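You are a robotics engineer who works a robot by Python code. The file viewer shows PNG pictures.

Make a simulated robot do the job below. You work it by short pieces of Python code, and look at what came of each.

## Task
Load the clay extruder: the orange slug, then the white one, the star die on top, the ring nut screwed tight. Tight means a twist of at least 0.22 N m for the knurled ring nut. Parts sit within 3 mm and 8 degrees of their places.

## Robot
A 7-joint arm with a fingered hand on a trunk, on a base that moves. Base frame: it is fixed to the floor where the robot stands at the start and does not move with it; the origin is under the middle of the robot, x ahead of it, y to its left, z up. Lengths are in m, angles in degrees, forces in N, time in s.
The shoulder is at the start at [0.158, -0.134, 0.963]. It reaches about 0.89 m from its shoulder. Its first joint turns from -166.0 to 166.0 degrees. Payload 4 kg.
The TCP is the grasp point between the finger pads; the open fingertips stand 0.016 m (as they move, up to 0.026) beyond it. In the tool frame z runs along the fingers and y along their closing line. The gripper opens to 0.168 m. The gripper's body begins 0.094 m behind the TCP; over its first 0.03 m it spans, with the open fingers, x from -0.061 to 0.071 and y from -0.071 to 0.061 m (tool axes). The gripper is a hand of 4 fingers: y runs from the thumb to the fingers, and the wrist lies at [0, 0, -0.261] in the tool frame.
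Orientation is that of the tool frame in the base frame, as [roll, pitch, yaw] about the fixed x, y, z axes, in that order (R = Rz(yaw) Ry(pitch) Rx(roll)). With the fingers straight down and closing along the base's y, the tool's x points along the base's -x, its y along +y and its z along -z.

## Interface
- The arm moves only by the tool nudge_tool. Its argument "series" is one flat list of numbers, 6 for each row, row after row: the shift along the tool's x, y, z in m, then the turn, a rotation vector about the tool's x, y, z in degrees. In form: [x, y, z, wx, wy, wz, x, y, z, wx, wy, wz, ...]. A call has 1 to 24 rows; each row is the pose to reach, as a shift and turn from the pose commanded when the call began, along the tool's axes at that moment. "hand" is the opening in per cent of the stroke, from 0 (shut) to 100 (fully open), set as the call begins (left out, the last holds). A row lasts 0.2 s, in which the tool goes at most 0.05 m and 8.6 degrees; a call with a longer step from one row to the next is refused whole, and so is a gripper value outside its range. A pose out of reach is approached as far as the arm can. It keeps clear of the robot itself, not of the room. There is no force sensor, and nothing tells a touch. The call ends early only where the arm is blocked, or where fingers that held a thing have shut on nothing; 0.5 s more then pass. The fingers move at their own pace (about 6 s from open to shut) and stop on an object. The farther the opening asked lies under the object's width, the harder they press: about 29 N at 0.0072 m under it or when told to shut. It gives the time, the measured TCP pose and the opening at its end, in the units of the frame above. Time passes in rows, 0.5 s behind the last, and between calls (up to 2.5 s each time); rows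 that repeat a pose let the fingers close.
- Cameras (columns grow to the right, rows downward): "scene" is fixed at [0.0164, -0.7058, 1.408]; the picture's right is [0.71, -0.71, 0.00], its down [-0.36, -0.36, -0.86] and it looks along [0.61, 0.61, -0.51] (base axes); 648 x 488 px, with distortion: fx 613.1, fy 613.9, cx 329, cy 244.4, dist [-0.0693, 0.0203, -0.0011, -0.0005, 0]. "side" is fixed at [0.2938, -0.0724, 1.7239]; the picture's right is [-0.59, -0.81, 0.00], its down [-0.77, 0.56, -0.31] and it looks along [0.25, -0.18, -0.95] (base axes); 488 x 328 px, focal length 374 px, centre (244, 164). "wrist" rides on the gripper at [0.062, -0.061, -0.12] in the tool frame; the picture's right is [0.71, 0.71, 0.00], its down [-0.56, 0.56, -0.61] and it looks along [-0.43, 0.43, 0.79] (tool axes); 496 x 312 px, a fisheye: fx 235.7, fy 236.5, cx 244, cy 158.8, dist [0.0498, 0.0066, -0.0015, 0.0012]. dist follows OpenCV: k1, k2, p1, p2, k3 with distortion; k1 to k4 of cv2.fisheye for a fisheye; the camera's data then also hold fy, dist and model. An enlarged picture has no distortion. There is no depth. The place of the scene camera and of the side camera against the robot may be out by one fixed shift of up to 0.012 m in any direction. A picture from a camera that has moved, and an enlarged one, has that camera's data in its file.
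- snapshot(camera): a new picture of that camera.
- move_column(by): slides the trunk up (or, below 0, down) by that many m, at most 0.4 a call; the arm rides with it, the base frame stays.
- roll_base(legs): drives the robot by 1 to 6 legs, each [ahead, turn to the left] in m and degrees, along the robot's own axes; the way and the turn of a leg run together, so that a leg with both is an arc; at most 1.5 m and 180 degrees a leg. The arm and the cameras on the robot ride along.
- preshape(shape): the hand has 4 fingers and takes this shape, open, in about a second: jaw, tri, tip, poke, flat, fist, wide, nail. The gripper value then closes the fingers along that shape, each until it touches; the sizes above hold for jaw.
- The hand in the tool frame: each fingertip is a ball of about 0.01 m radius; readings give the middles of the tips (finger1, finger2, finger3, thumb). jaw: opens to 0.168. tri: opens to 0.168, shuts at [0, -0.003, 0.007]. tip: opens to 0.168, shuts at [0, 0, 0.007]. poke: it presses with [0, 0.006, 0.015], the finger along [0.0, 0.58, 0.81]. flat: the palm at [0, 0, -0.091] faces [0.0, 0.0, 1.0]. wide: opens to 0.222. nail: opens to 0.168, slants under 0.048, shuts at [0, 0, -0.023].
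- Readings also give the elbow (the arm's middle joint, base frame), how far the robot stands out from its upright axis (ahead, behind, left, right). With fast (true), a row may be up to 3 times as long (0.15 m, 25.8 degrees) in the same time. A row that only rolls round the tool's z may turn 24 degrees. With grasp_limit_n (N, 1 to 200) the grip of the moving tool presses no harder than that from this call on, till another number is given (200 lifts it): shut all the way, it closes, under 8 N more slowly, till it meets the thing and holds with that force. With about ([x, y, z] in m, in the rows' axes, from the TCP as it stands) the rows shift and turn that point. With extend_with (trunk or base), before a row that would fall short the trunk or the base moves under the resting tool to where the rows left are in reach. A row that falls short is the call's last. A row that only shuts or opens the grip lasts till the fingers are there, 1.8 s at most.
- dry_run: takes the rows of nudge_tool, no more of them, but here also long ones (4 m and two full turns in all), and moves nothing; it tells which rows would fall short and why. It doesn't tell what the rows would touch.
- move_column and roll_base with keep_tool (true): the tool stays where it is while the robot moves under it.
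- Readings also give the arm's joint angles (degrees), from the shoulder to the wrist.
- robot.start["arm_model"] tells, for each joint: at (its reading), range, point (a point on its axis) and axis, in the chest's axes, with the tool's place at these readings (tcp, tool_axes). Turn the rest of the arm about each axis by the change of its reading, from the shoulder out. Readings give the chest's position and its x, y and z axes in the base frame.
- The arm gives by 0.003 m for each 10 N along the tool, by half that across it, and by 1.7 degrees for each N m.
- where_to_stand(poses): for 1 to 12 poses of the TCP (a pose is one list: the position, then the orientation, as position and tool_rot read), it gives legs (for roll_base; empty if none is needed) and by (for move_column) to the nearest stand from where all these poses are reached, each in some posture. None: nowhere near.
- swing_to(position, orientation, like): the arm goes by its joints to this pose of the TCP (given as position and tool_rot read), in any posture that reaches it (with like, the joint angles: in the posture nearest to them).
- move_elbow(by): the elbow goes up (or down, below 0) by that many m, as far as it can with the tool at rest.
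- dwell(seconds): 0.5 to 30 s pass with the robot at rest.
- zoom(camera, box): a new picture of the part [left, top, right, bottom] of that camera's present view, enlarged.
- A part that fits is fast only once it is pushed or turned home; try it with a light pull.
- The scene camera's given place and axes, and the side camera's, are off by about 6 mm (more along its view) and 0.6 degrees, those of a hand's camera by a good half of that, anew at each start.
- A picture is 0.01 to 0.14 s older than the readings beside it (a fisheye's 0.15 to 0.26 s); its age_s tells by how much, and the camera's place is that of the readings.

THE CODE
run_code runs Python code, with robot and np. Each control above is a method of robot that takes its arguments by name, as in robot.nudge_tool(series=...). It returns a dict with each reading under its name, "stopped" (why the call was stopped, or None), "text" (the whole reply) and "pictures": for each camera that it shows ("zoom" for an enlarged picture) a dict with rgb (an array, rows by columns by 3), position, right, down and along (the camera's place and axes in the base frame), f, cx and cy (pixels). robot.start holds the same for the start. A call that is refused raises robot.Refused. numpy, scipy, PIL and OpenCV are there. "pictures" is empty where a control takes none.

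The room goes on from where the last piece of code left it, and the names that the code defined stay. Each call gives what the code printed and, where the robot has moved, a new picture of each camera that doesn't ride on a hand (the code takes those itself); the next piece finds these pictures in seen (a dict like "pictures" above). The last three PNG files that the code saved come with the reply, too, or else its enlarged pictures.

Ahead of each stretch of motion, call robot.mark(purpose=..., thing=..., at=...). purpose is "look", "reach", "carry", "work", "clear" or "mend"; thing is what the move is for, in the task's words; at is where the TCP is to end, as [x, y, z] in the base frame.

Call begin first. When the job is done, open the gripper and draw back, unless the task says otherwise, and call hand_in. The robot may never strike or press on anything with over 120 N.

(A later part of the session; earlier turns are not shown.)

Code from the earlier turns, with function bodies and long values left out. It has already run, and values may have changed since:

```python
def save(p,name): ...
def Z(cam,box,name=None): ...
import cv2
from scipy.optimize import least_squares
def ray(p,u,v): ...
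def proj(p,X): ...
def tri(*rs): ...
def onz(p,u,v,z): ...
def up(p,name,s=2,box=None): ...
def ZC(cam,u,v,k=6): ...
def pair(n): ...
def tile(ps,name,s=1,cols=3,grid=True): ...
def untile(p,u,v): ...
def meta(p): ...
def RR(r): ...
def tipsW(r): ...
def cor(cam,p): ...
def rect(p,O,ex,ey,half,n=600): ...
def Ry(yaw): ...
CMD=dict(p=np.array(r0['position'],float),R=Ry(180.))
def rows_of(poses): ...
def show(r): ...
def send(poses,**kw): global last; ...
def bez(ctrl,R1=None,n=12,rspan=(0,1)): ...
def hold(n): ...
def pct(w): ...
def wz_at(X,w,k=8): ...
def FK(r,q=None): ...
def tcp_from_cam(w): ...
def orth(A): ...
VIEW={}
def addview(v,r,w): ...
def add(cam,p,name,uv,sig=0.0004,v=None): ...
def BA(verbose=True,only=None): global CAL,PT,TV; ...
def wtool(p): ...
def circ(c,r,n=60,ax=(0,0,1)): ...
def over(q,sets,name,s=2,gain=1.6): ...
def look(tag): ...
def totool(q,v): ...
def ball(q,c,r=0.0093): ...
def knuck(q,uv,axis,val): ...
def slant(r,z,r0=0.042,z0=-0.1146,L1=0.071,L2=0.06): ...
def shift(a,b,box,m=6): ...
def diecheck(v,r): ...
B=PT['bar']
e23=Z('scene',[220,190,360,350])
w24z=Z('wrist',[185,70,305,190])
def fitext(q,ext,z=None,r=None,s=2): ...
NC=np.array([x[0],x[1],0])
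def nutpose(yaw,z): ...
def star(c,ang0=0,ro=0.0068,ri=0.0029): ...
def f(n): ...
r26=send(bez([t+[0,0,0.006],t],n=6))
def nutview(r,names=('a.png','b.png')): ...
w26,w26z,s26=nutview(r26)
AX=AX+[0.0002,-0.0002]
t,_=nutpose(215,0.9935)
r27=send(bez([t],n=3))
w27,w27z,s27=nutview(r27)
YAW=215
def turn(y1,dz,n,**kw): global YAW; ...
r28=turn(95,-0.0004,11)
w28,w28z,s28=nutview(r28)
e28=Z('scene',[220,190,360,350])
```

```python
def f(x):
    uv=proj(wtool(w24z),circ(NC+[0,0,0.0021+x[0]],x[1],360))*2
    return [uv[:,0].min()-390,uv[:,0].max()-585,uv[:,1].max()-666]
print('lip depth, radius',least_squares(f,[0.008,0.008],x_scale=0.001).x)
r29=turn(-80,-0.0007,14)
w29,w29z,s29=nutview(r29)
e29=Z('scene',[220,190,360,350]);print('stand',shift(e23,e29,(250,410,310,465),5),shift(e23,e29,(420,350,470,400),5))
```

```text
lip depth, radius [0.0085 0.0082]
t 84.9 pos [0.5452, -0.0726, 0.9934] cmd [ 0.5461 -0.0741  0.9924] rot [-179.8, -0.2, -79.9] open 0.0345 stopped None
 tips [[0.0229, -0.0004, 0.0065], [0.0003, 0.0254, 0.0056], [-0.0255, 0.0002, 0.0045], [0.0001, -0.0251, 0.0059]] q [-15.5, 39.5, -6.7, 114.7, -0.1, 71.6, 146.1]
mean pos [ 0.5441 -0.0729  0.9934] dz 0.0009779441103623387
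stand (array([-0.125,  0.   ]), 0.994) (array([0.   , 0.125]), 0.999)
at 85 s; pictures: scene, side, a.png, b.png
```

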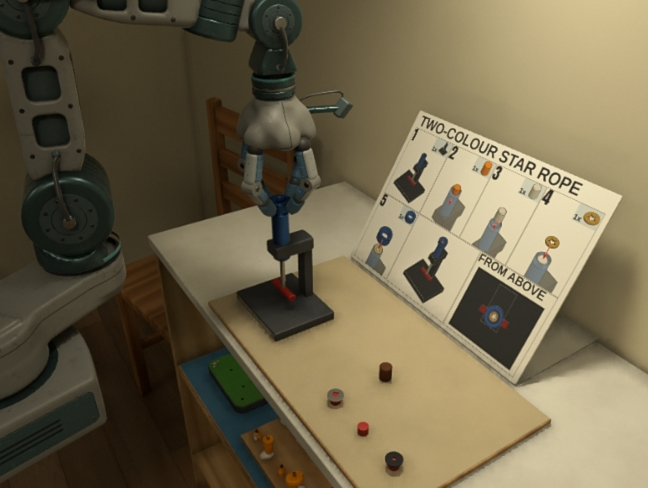

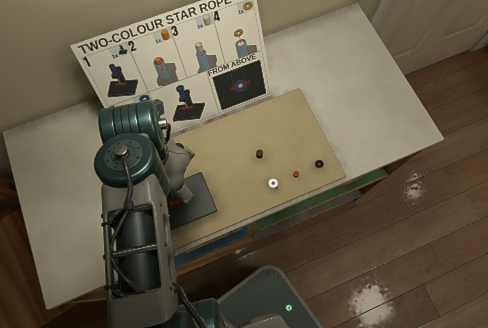

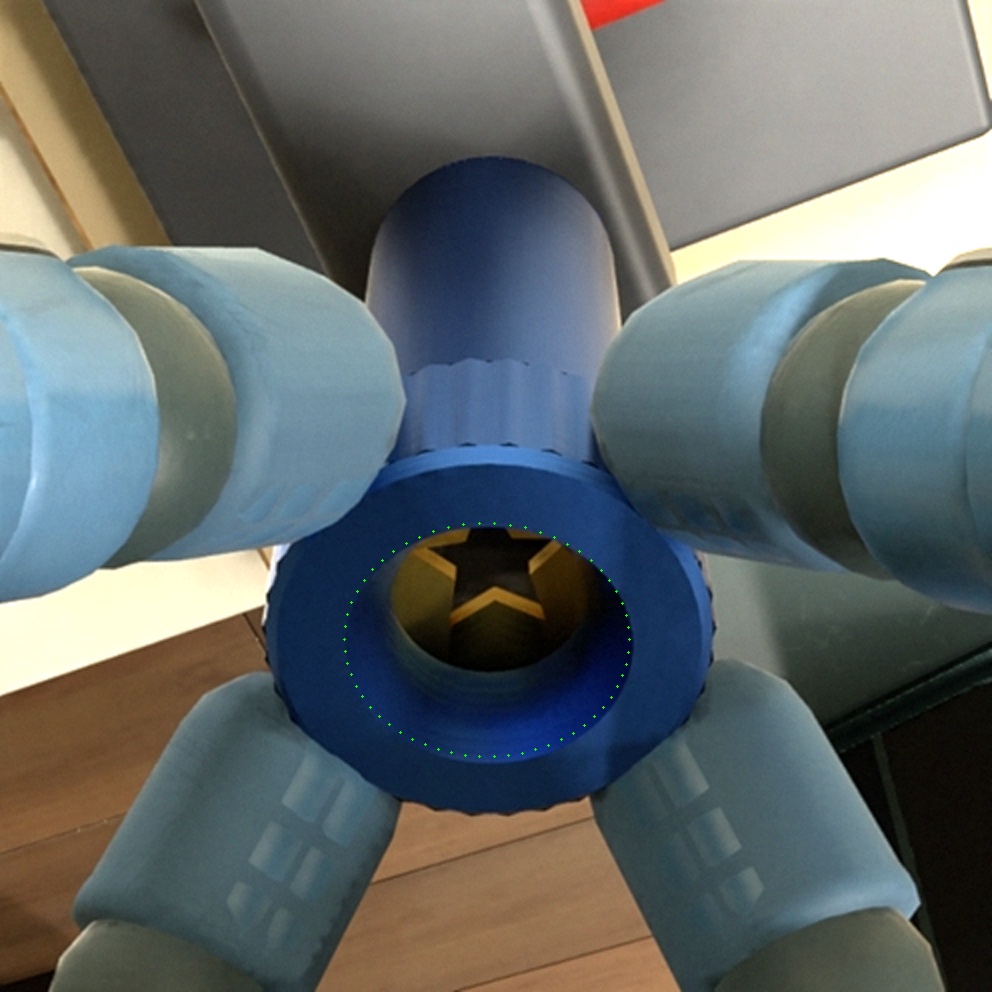

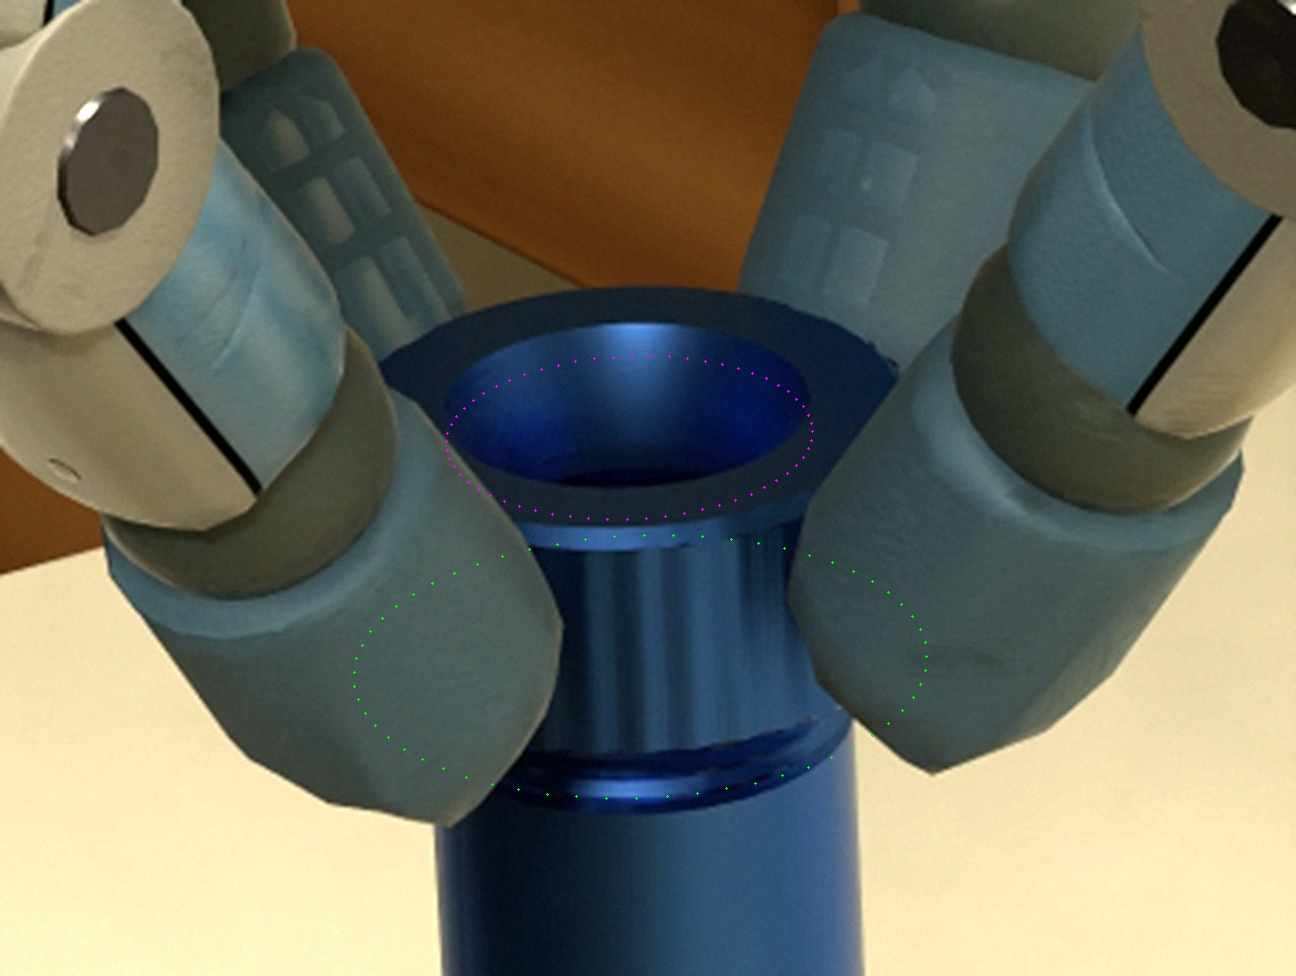

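```python
def nuttop(s):
    q=cor('scene',s);G=cv2.GaussianBlur(np.asarray(s['rgb']).astype(np.float32),(0,0),0.8)
    best=[]
    for z in np.arange(0.007,0.015,0.00005):
        a=np.radians(np.linspace(35,65,25));U=np.stack([np.cos(a),np.sin(a),0*a],1)
        v=[]
        for rr in (0.0109,0.0119):
            uv=proj(q,B+[0,0,z]+rr*U).astype(np.float32)
            v.append(cv2.remap(G,uv[None,:,0]-0.5,uv[None,:,1]-0.5,cv2.INTER_LINEAR)[0,:,2].mean())
        best.append((v[0]-v[1],z))
    return round(max(best)[1]*1000,2)
print(nuttop(s27),nuttop(s28),nuttop(s29))
def stand():
    e=Z('scene',[220,190,360,350]);a,b=shift(e23,e,(250,410,310,465),8),shift(e23,e,(420,350,470,400),8);print('stand',a,b);return max(abs(a[0]).max(),abs(b[0]).max())
def regrip(y,force):
    global NC,YAW
    send(hold(1),hand=pct(0.045))
    p0=CMD['p'].copy();NC=np.array([0.0001,0.0003,0]);p1,_=nutpose(y,p0[2]);n=20;ps=[]
    for i in range(1,n+1):
        u=i/n;s=u*u*(3-2*u);ps.append((p0+(p1-p0)*min(1,3*u),Ry(YAW+(y-YAW)*s)))
    r=send(ps);YAW=y
    assert not r['stopped']
    return send(hold(1),hand=0,grasp_limit_n=force)
r30=regrip(230,4)
w30z=Z('wrist',[185,70,305,190]);over(wtool(w30z),[],'c.png',gain=2.2)
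r31=turn(95,-0.0009,11)
w31,w31z,s31=nutview(r31);print(nuttop(s31));stand()
```

```text
13.7 13.2 12.5
t 86.2 pos [0.5437, -0.0728, 0.9917] cmd [ 0.5461 -0.0741  0.9924] rot [-179.8, -0.1, -79.8] open 0.0436 stopped None
 tips [[0.0311, 0.0, 0.0059], [0.0001, 0.032, 0.0067], [-0.0304, -0.0006, 0.0061], [0.0002, -0.0319, 0.0072]] q [-15.5, 39.6, -6.7, 114.9, -0.2, 71.4, 146.1]
t 90.5 pos [0.5442, -0.0716, 0.9901] cmd [ 0.5454 -0.0727  0.9924] rot [-179.9, -0.1, -130.1] open 0.0439 stopped None
 tips [[0.0316, -0.0003, 0.006], [0.0001, 0.032, 0.0067], [-0.0304, -0.0006, 0.0061], [0.0002, -0.0319, 0.0072]] q [30.5, -33.3, -8.1, 116.4, 0.5, 71.7, -137.8]
t 91.7 pos [0.5444, -0.0716, 0.9903] cmd [ 0.5454 -0.0727  0.9924] rot [-179.8, 0.0, -130.1] open 0.0312 stopped None
 tips [[0.0262, -0.0003, 0.0057], [-0.0004, 0.0254, 0.0067], [-0.0247, 0.0, 0.0061], [-0.0003, -0.025, 0.0072]] q [30.5, -33.2, -8.1, 116.4, 0.5, 71.7, -137.6]
t 94.4 pos [0.5437, -0.0716, 0.9896] cmd [ 0.5449 -0.0727  0.9915] rot [-180.0, -0.1, 95.0] open 0.0316 stopped None
 tips [[0.0262, -0.0003, 0.0057], [-0.0007, 0.0259, 0.0073], [-0.0247, 0.0, 0.0061], [-0.0003, -0.025, 0.0072]] q [11.2, -2.3, -12.0, 120.2, -0.3, 71.7, -13.5]
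mean pos [ 0.5435 -0.0726  0.9905] dz -0.001026360144746996
11.95
stand (array([-0.125,  0.   ]), 0.993) (array([0.   , 0.125]), 0.999)
at 94 s; pictures: scene, side, c.png, a.png, b.png
```

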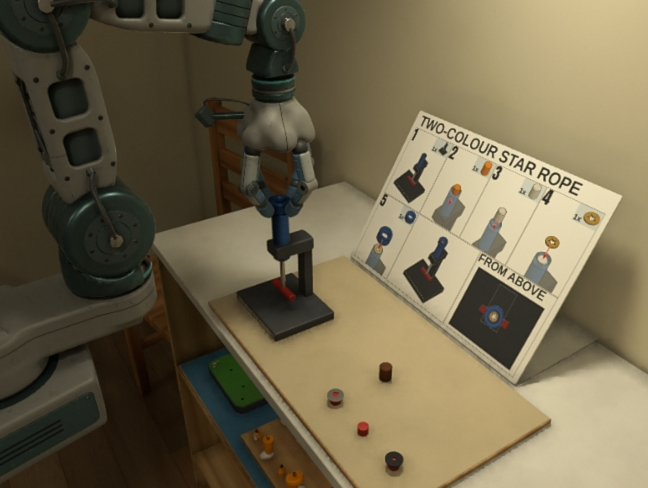

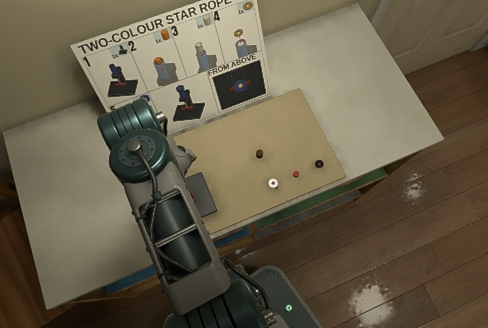

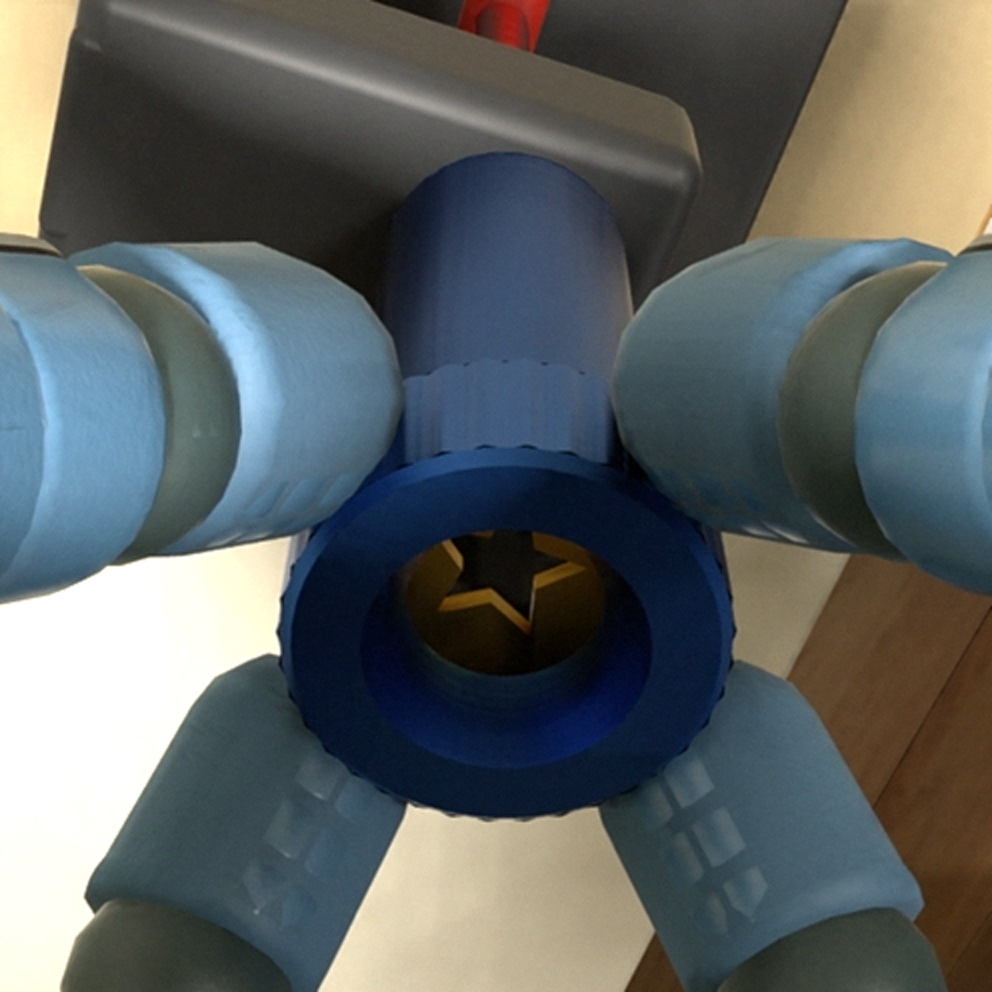

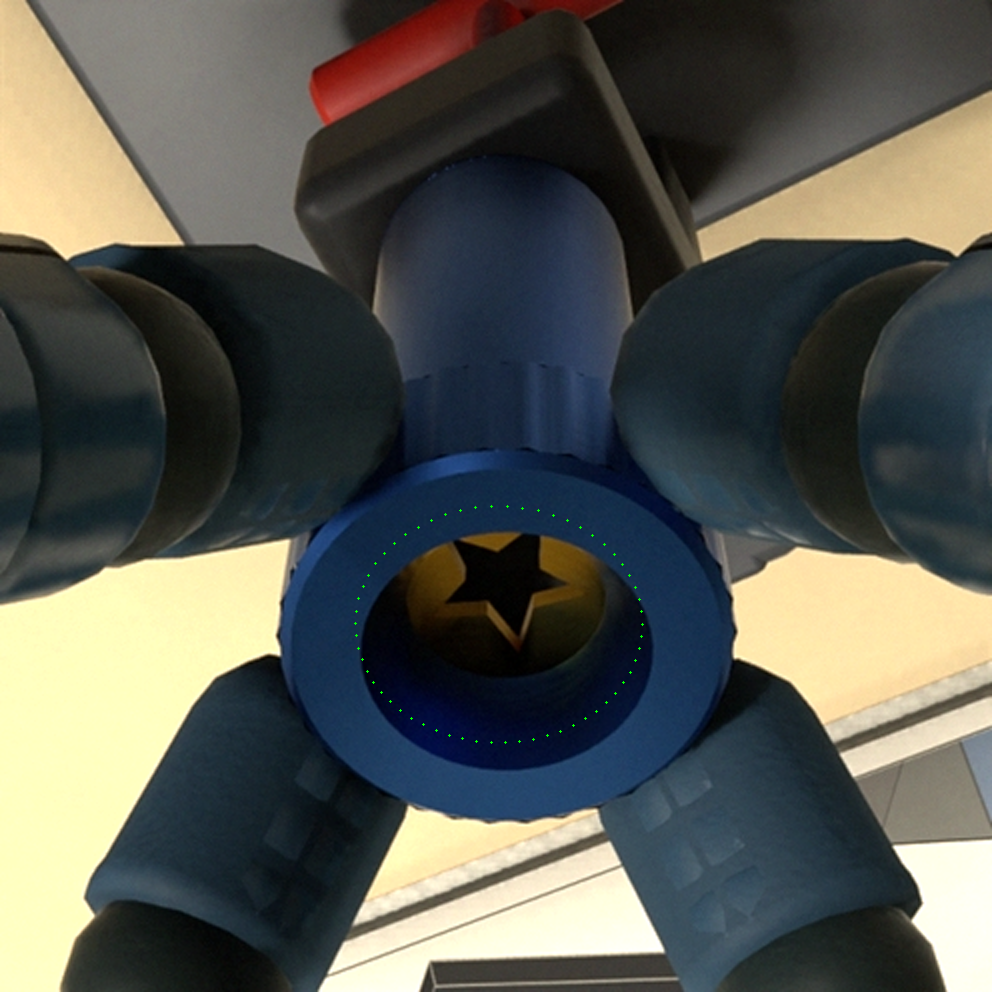

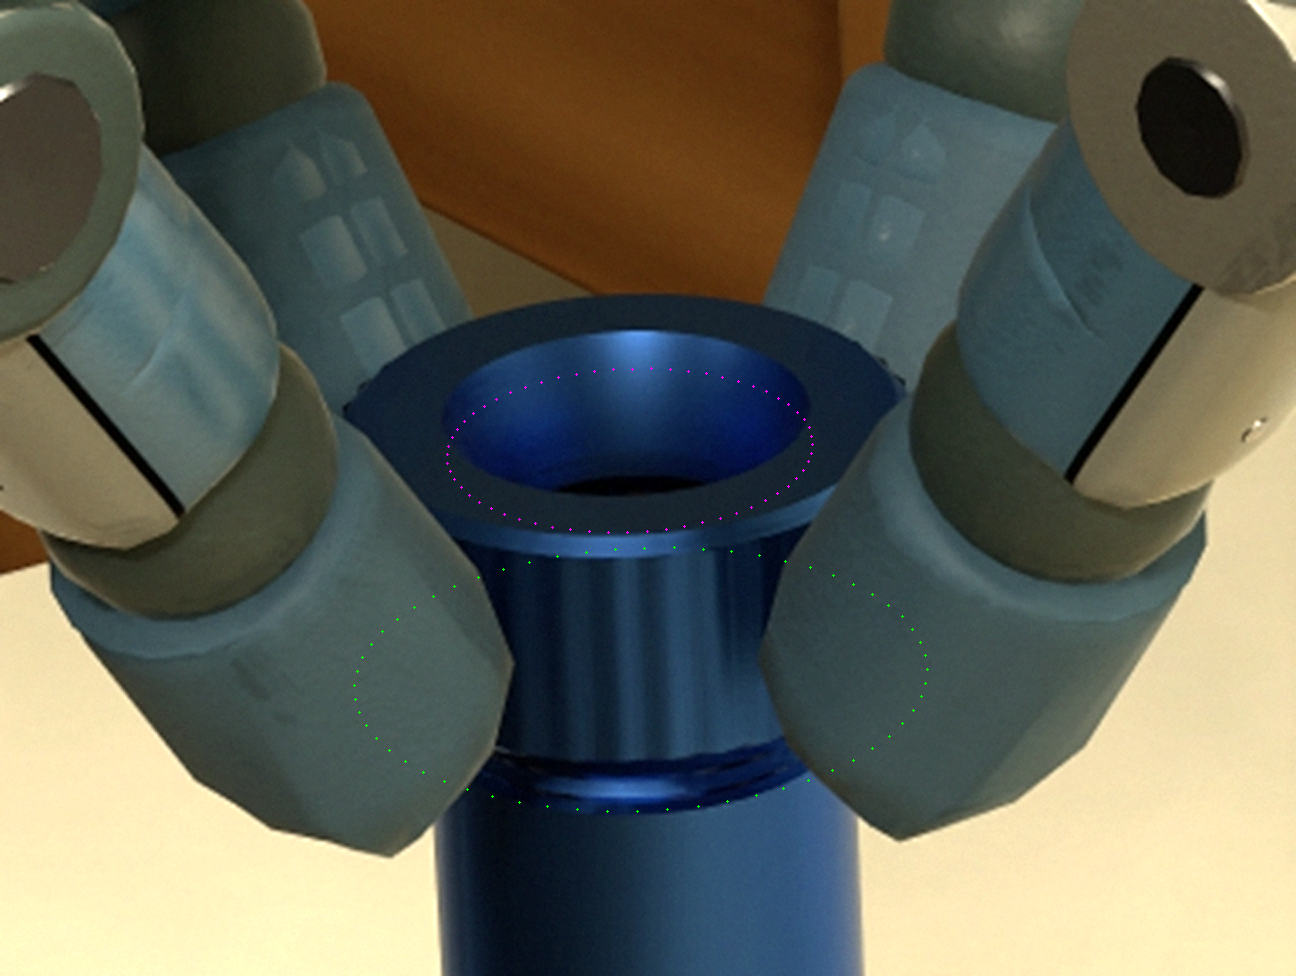

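```python
r32=turn(-85,-0.00075,14)
w32,w32z,s32=nutview(r32);print(nuttop(s32));stand()
```

```text
t 97.7 pos [0.5456, -0.0717, 0.9894] cmd [ 0.5454 -0.0725  0.9908] rot [180.0, 0.1, -85.1] open 0.0318 stopped None
 tips [[0.0262, -0.0003, 0.0057], [0.0001, 0.0247, 0.0055], [-0.0247, 0.0, 0.0061], [-0.0003, -0.025, 0.0072]] q [-15.7, 39.6, -6.3, 114.8, -0.4, 71.6, 151.5]
mean pos [ 0.5438 -0.0712  0.9894] dz -0.0013611642347958197
11.2
stand (array([-0.125,  0.   ]), 0.993) (array([0.   , 0.125]), 0.999)
at 98 s; pictures: scene, side, a.png, b.png
```

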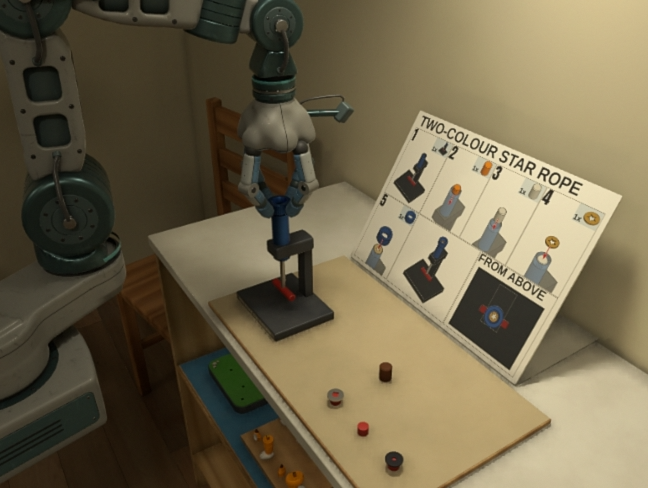

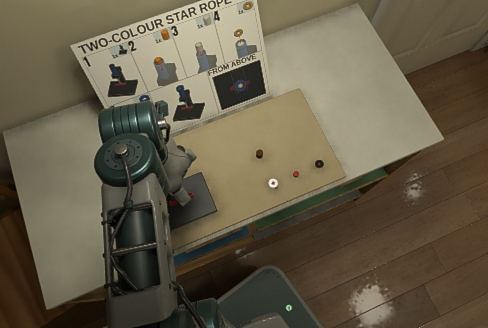

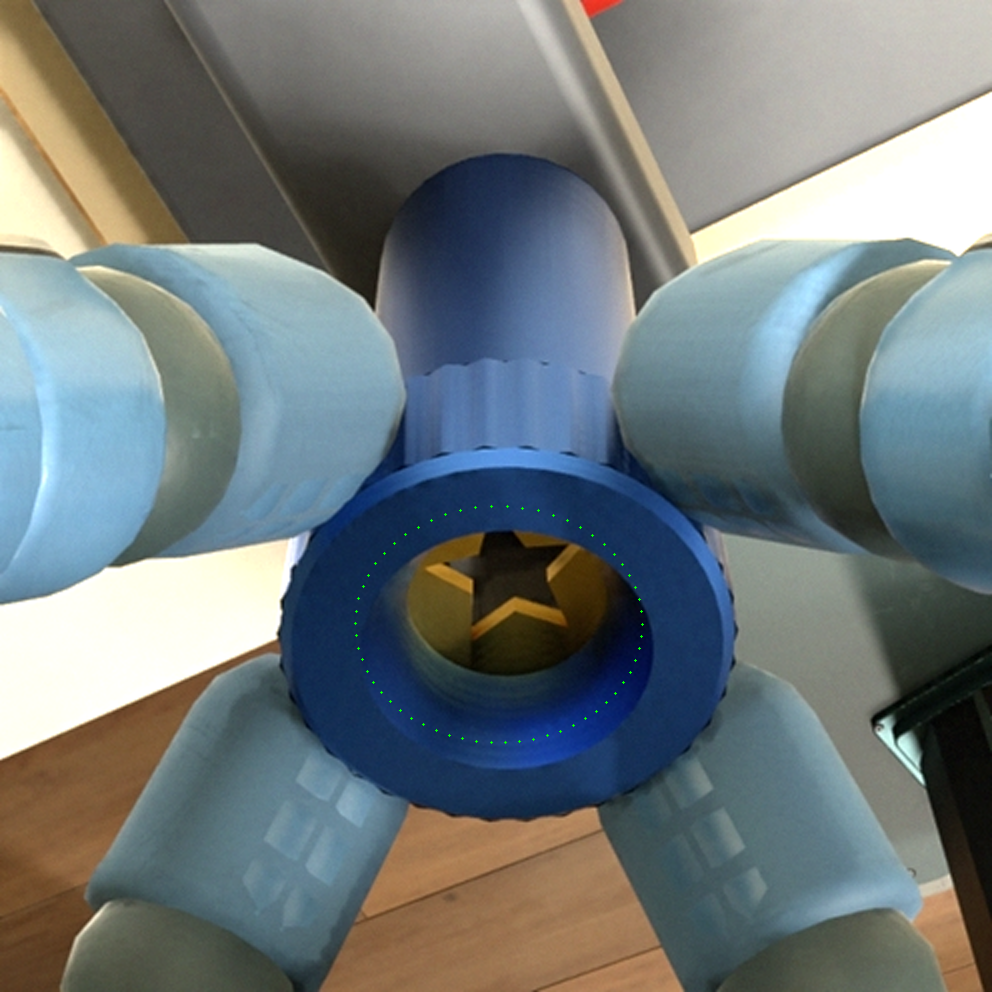

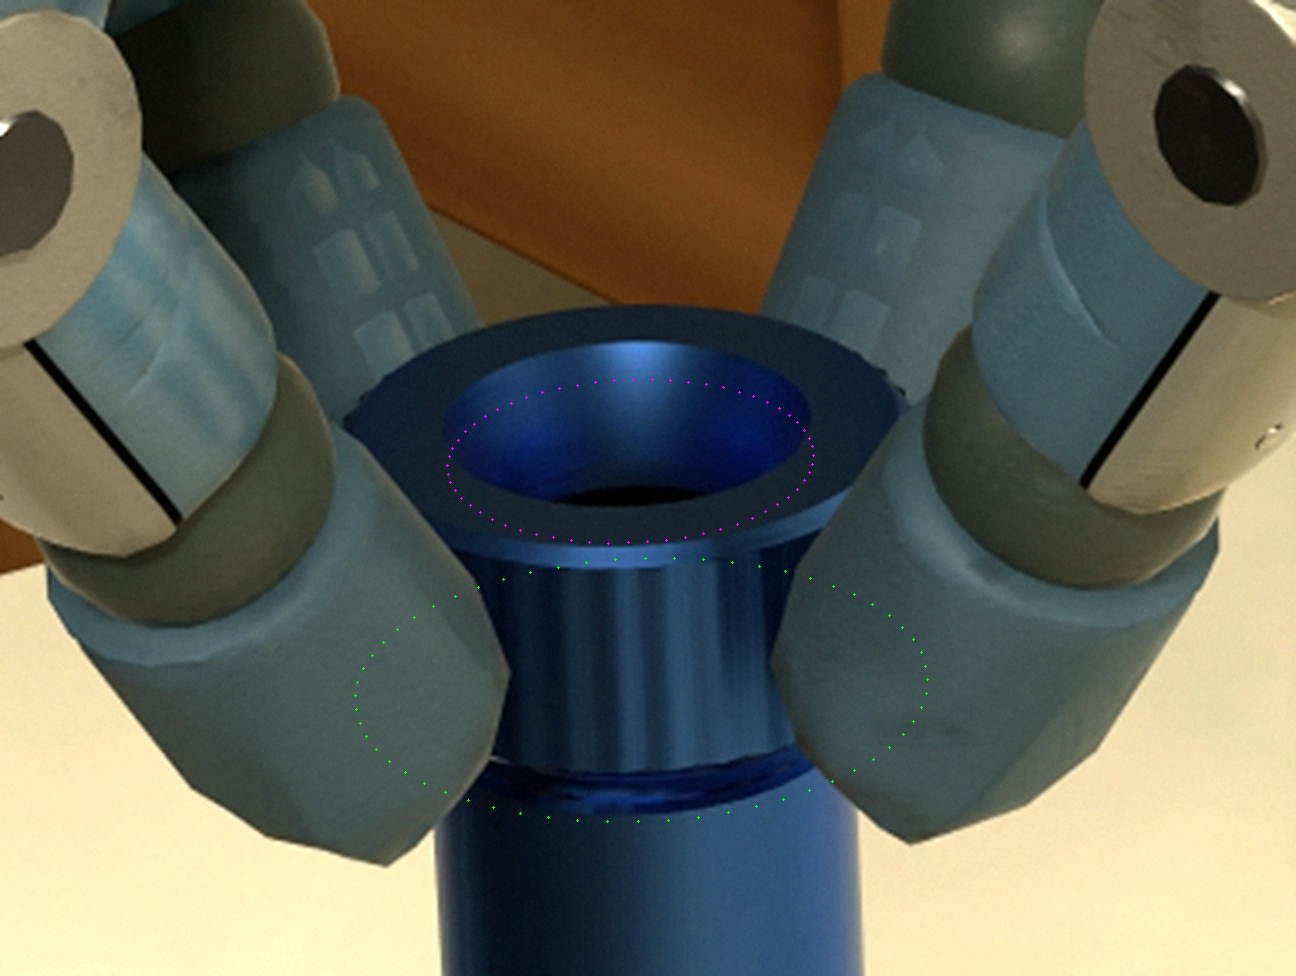

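```python
r33=regrip(230,4)
w33z=Z('wrist',[185,70,305,190]);over(wtool(w33z),[],'c.png',gain=2.2)
top=11.2
for y in (95,5,-85):
    d=(YAW-y)/360*1.5
    r34=turn(y,-d/1000,11 if y==95 else 8)
    w34,w34z,s34=nutview(r34);t_=nuttop(s34);m=stand();print('top',t_,'expected',top-d)
    if t_>top-d+0.08 or m>0.5 or r34['stopped']: break
    top=t_
```

```text
t 98.6 pos [0.5456, -0.0716, 0.9893] cmd [ 0.5454 -0.0725  0.9908] rot [179.9, 0.1, -85.0] open 0.044 stopped None
 tips [[0.0318, 0.0001, 0.0069], [0.0001, 0.0319, 0.0072], [-0.032, 0.0006, 0.0075], [0.0008, -0.0316, 0.0069]] q [-15.7, 39.5, -6.3, 114.9, -0.3, 71.6, 151.4]
t 103.0 pos [0.5446, -0.0719, 0.9898] cmd [ 0.5454 -0.0727  0.9908] rot [-180.0, -0.1, -130.0] open 0.0445 stopped None
 tips [[0.0318, 0.0001, 0.0069], [0.0001, 0.0319, 0.0072], [-0.032, 0.0006, 0.0075], [0.0008, -0.0316, 0.0069]] q [29.6, -31.9, -8.2, 116.8, 0.5, 71.6, -138.1]
t 104.2 pos [0.5448, -0.0716, 0.9895] cmd [ 0.5454 -0.0727  0.9908] rot [-179.9, -0.2, -130.2] open 0.0315 stopped None
 tips [[0.025, -0.0005, 0.0068], [0.0003, 0.0255, 0.0072], [-0.0253, 0.0006, 0.0073], [0.0004, -0.0246, 0.0069]] q [29.6, -31.9, -8.2, 116.8, 0.5, 71.5, -138.0]
t 106.7 pos [0.5436, -0.073, 0.9886] cmd [ 0.5449 -0.0727  0.9902] rot [179.8, 0.0, 94.9] open 0.0323 stopped None
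 tips [[0.0248, 0.0007, 0.0062], [0.0003, 0.0255, 0.0072], [-0.0253, 0.0006, 0.0073], [0.0002, -0.025, 0.0061]] q [10.1, -0.7, -12.0, 120.7, -0.1, 71.1, -14.2]
mean pos [ 0.5433 -0.0726  0.9889] dz -0.0013294805565996493
stand (array([-0.125,  0.   ]), 0.993) (array([-0.125,  0.   ]), 0.999)
top 10.6 expected 10.6375
t 108.6 pos [0.5436, -0.0727, 0.9885] cmd [ 0.545  -0.0723  0.9898] rot [-179.9, -0.1, 4.9] open 0.0324 stopped None
 tips [[0.025, -0.0006, 0.0076], [0.0002, 0.0249, 0.0059], [-0.0253, 0.0006, 0.0073], [0.0002, -0.025, 0.0061]] q [-3.7, 21.7, -10.3, 119.1, -0.4, 71.2, 67.5]
mean pos [ 0.5429 -0.0721  0.9882] dz -0.00162063183626604
stand (array([-0.125,  0.   ]), 0.993) (array([-0.125,  0.125]), 0.999)
top 10.25 expected 10.225
t 110.7 pos [0.5447, -0.0724, 0.9876] cmd [ 0.5454 -0.0725  0.9894] rot [-179.9, 0.0, -85.3] open 0.0324 stopped None
 tips [[0.0252, 0.0004, 0.0063], [0.0002, 0.0249, 0.0059], [-0.0253, 0.0006, 0.0073], [0.0002, -0.025, 0.0061]] q [-16.4, 40.5, -6.1, 115.0, 0.0, 71.0, 151.2]
mean pos [ 0.5443 -0.0715  0.9878] dz -0.0016152489937736325
stand (array([-0.125,  0.   ]), 0.993) (array([-0.125,  0.125]), 0.999)
top 9.9 expected 9.875
at 111 s; pictures: scene, side, c.png, a.png, b.png
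```

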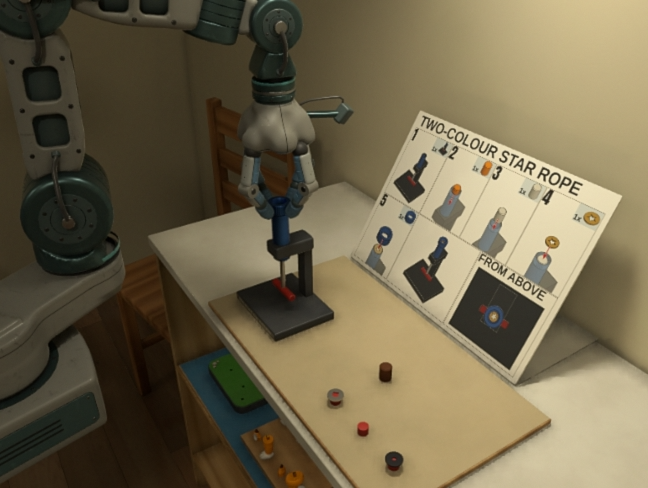

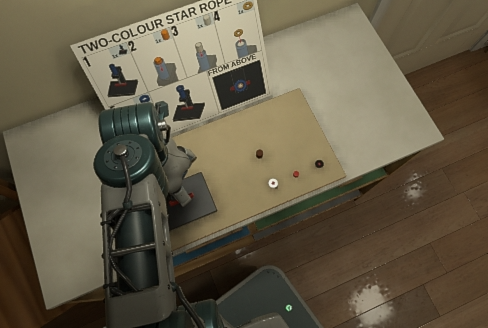

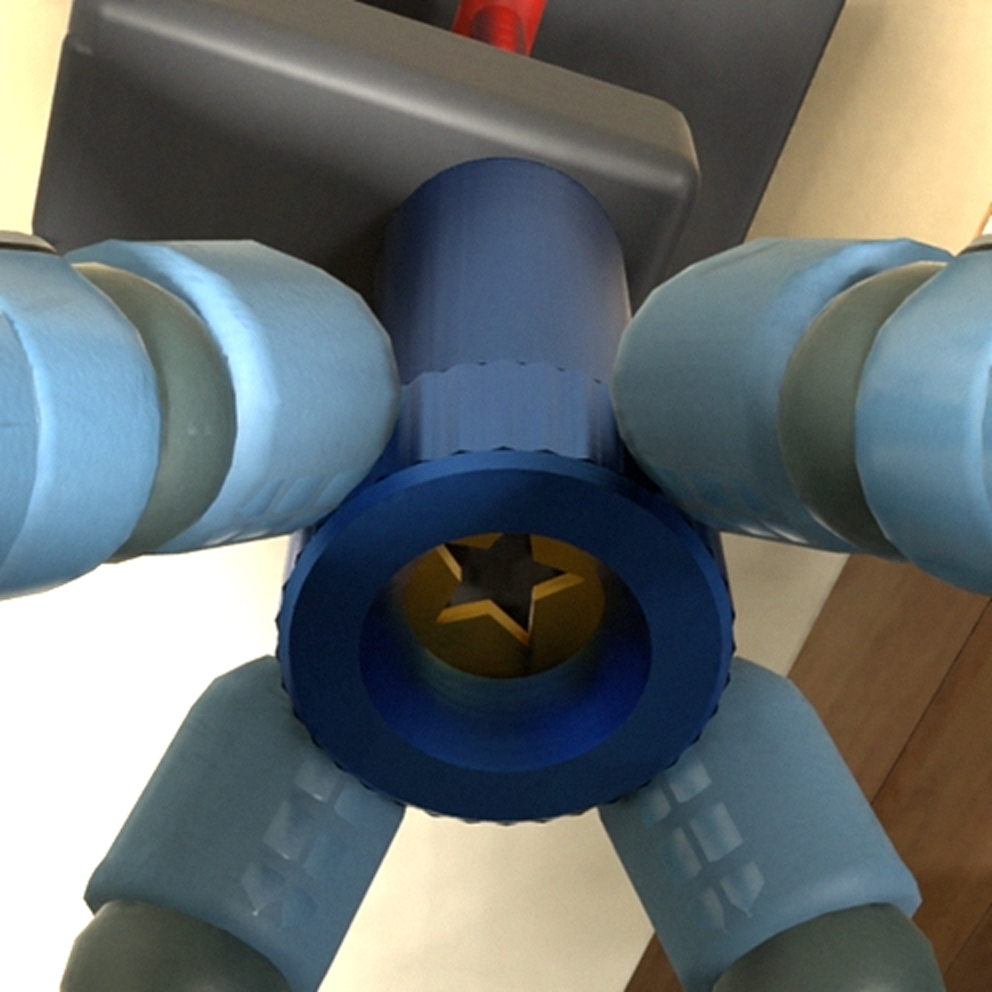

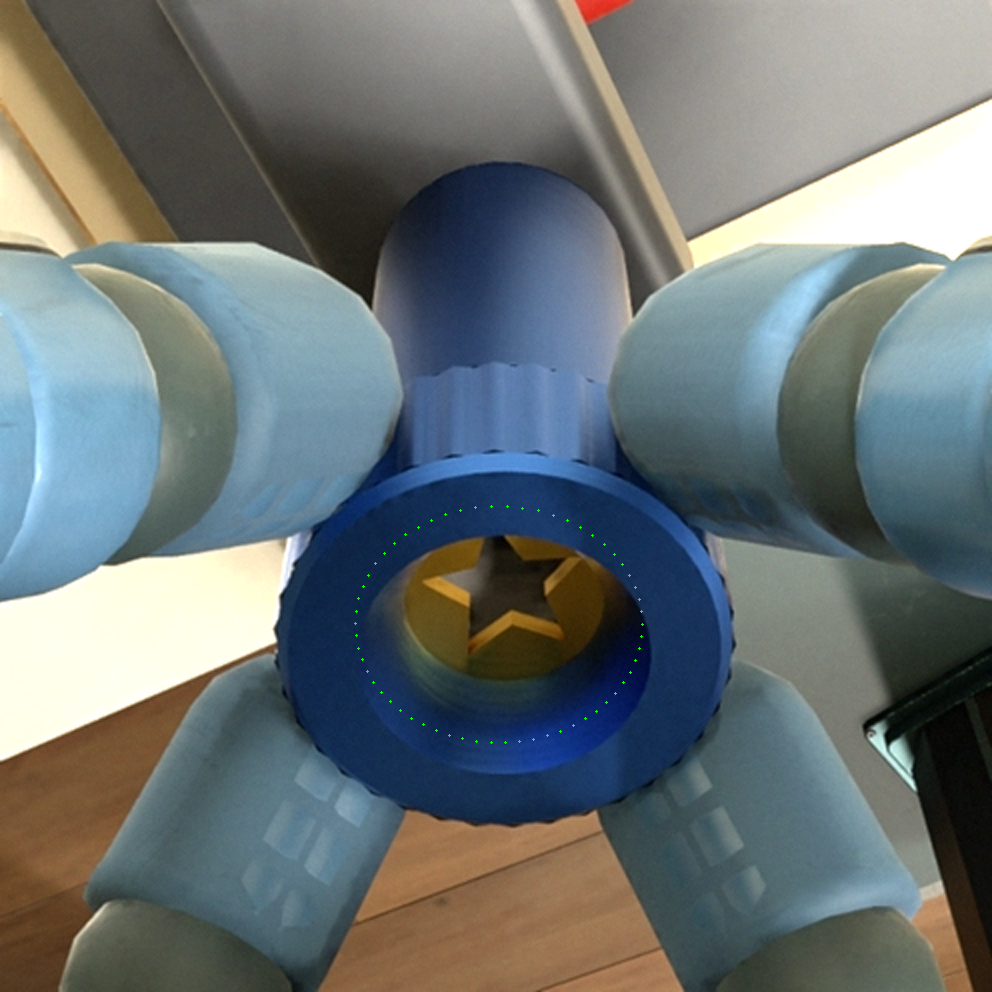

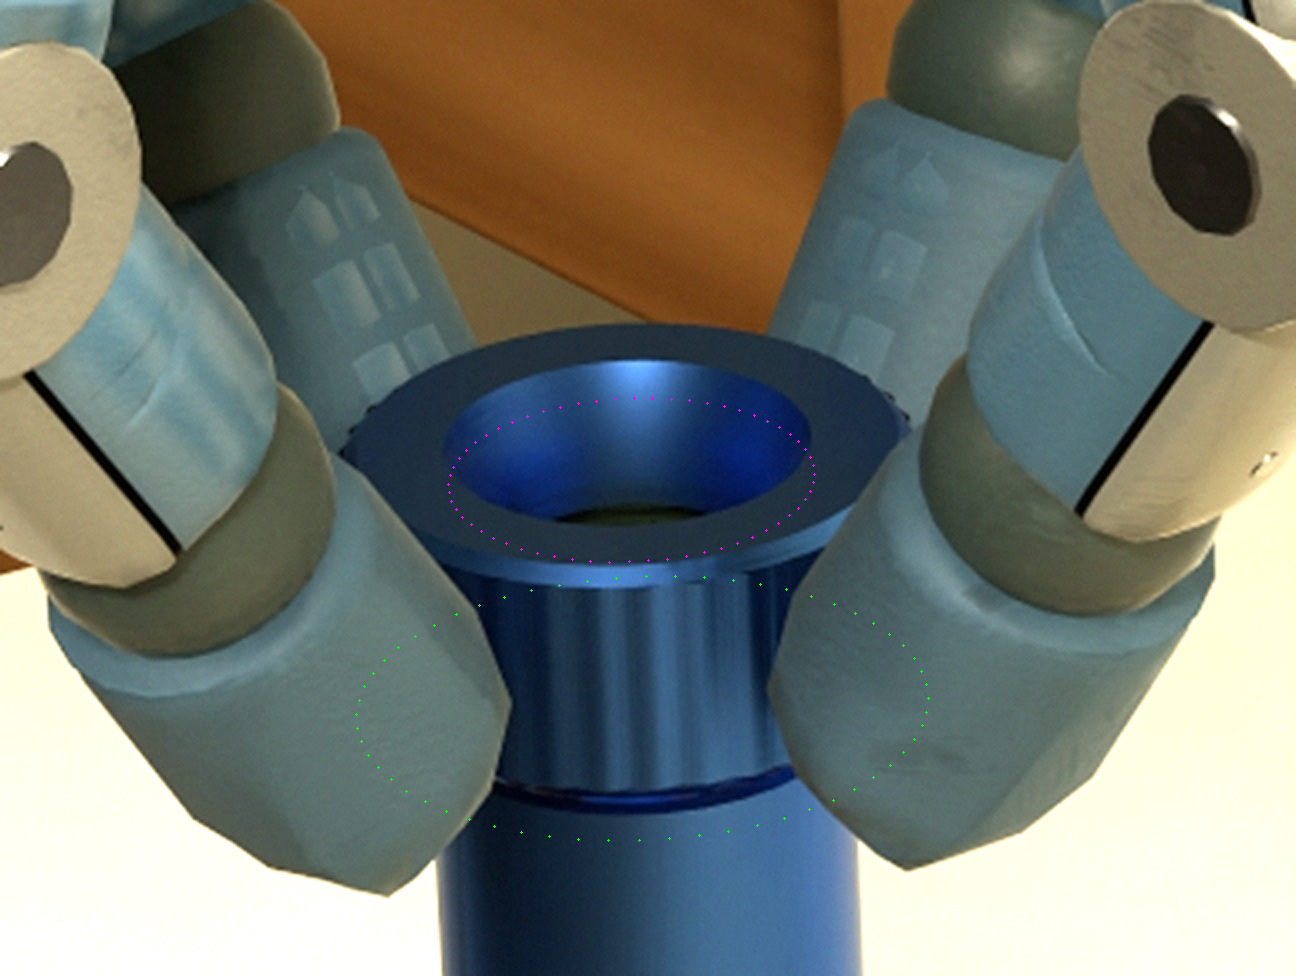

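```python
r35=regrip(230,4)
w35z=Z('wrist',[185,70,305,190]);over(wtool(w35z),[],'c.png',gain=2.2)
r36=turn(95,-0.0005,11)
w36,w36z,s36=nutview(r36);print(nuttop(s36));stand()
```

```text
t 111.6 pos [0.5447, -0.0724, 0.9876] cmd [ 0.5454 -0.0725  0.9894] rot [-179.9, -0.1, -85.2] open 0.0437 stopped None
 tips [[0.0319, 0.0004, 0.0073], [-0.0002, 0.0321, 0.0067], [-0.0327, -0.0001, 0.0063], [-0.0005, -0.0323, 0.0068]] q [-16.4, 40.4, -6.1, 115.0, 0.1, 71.0, 151.1]
t 115.9 pos [0.5445, -0.0726, 0.988] cmd [ 0.5454 -0.0727  0.9894] rot [-179.9, -0.1, -129.9] open 0.0443 stopped None
 tips [[0.0319, 0.0004, 0.0073], [-0.0002, 0.0321, 0.0067], [-0.0327, 0.0003, 0.0075], [-0.0005, -0.0323, 0.0068]] q [30.2, -32.9, -8.0, 116.9, 0.8, 71.2, -138.0]
t 117.1 pos [0.5448, -0.0725, 0.9879] cmd [ 0.5454 -0.0727  0.9894] rot [-179.9, -0.2, -130.1] open 0.0297 stopped None
 tips [[0.0255, 0.0001, 0.0072], [0.0009, 0.026, 0.0062], [-0.0252, -0.0002, 0.0075], [0.0004, -0.0245, 0.0071]] q [30.1, -32.9, -8.0, 116.9, 0.7, 71.2, -137.8]
t 119.8 pos [0.5442, -0.0728, 0.9872] cmd [ 0.5449 -0.0727  0.9889] rot [180.0, 0.0, 95.1] open 0.0297 stopped None
 tips [[0.0246, -0.0002, 0.0073], [0.0009, 0.026, 0.0062], [-0.0255, 0.0, 0.0067], [0.0004, -0.0245, 0.0071]] q [10.8, -1.8, -11.9, 120.8, -0.1, 71.0, -14.0]
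mean pos [ 0.5434 -0.0727  0.9878] dz -0.001170190914792979
9.3
stand (array([-0.125,  0.   ]), 0.993) (array([-0.125,  0.125]), 0.999)
at 120 s; pictures: scene, side, c.png, a.png, b.png
```

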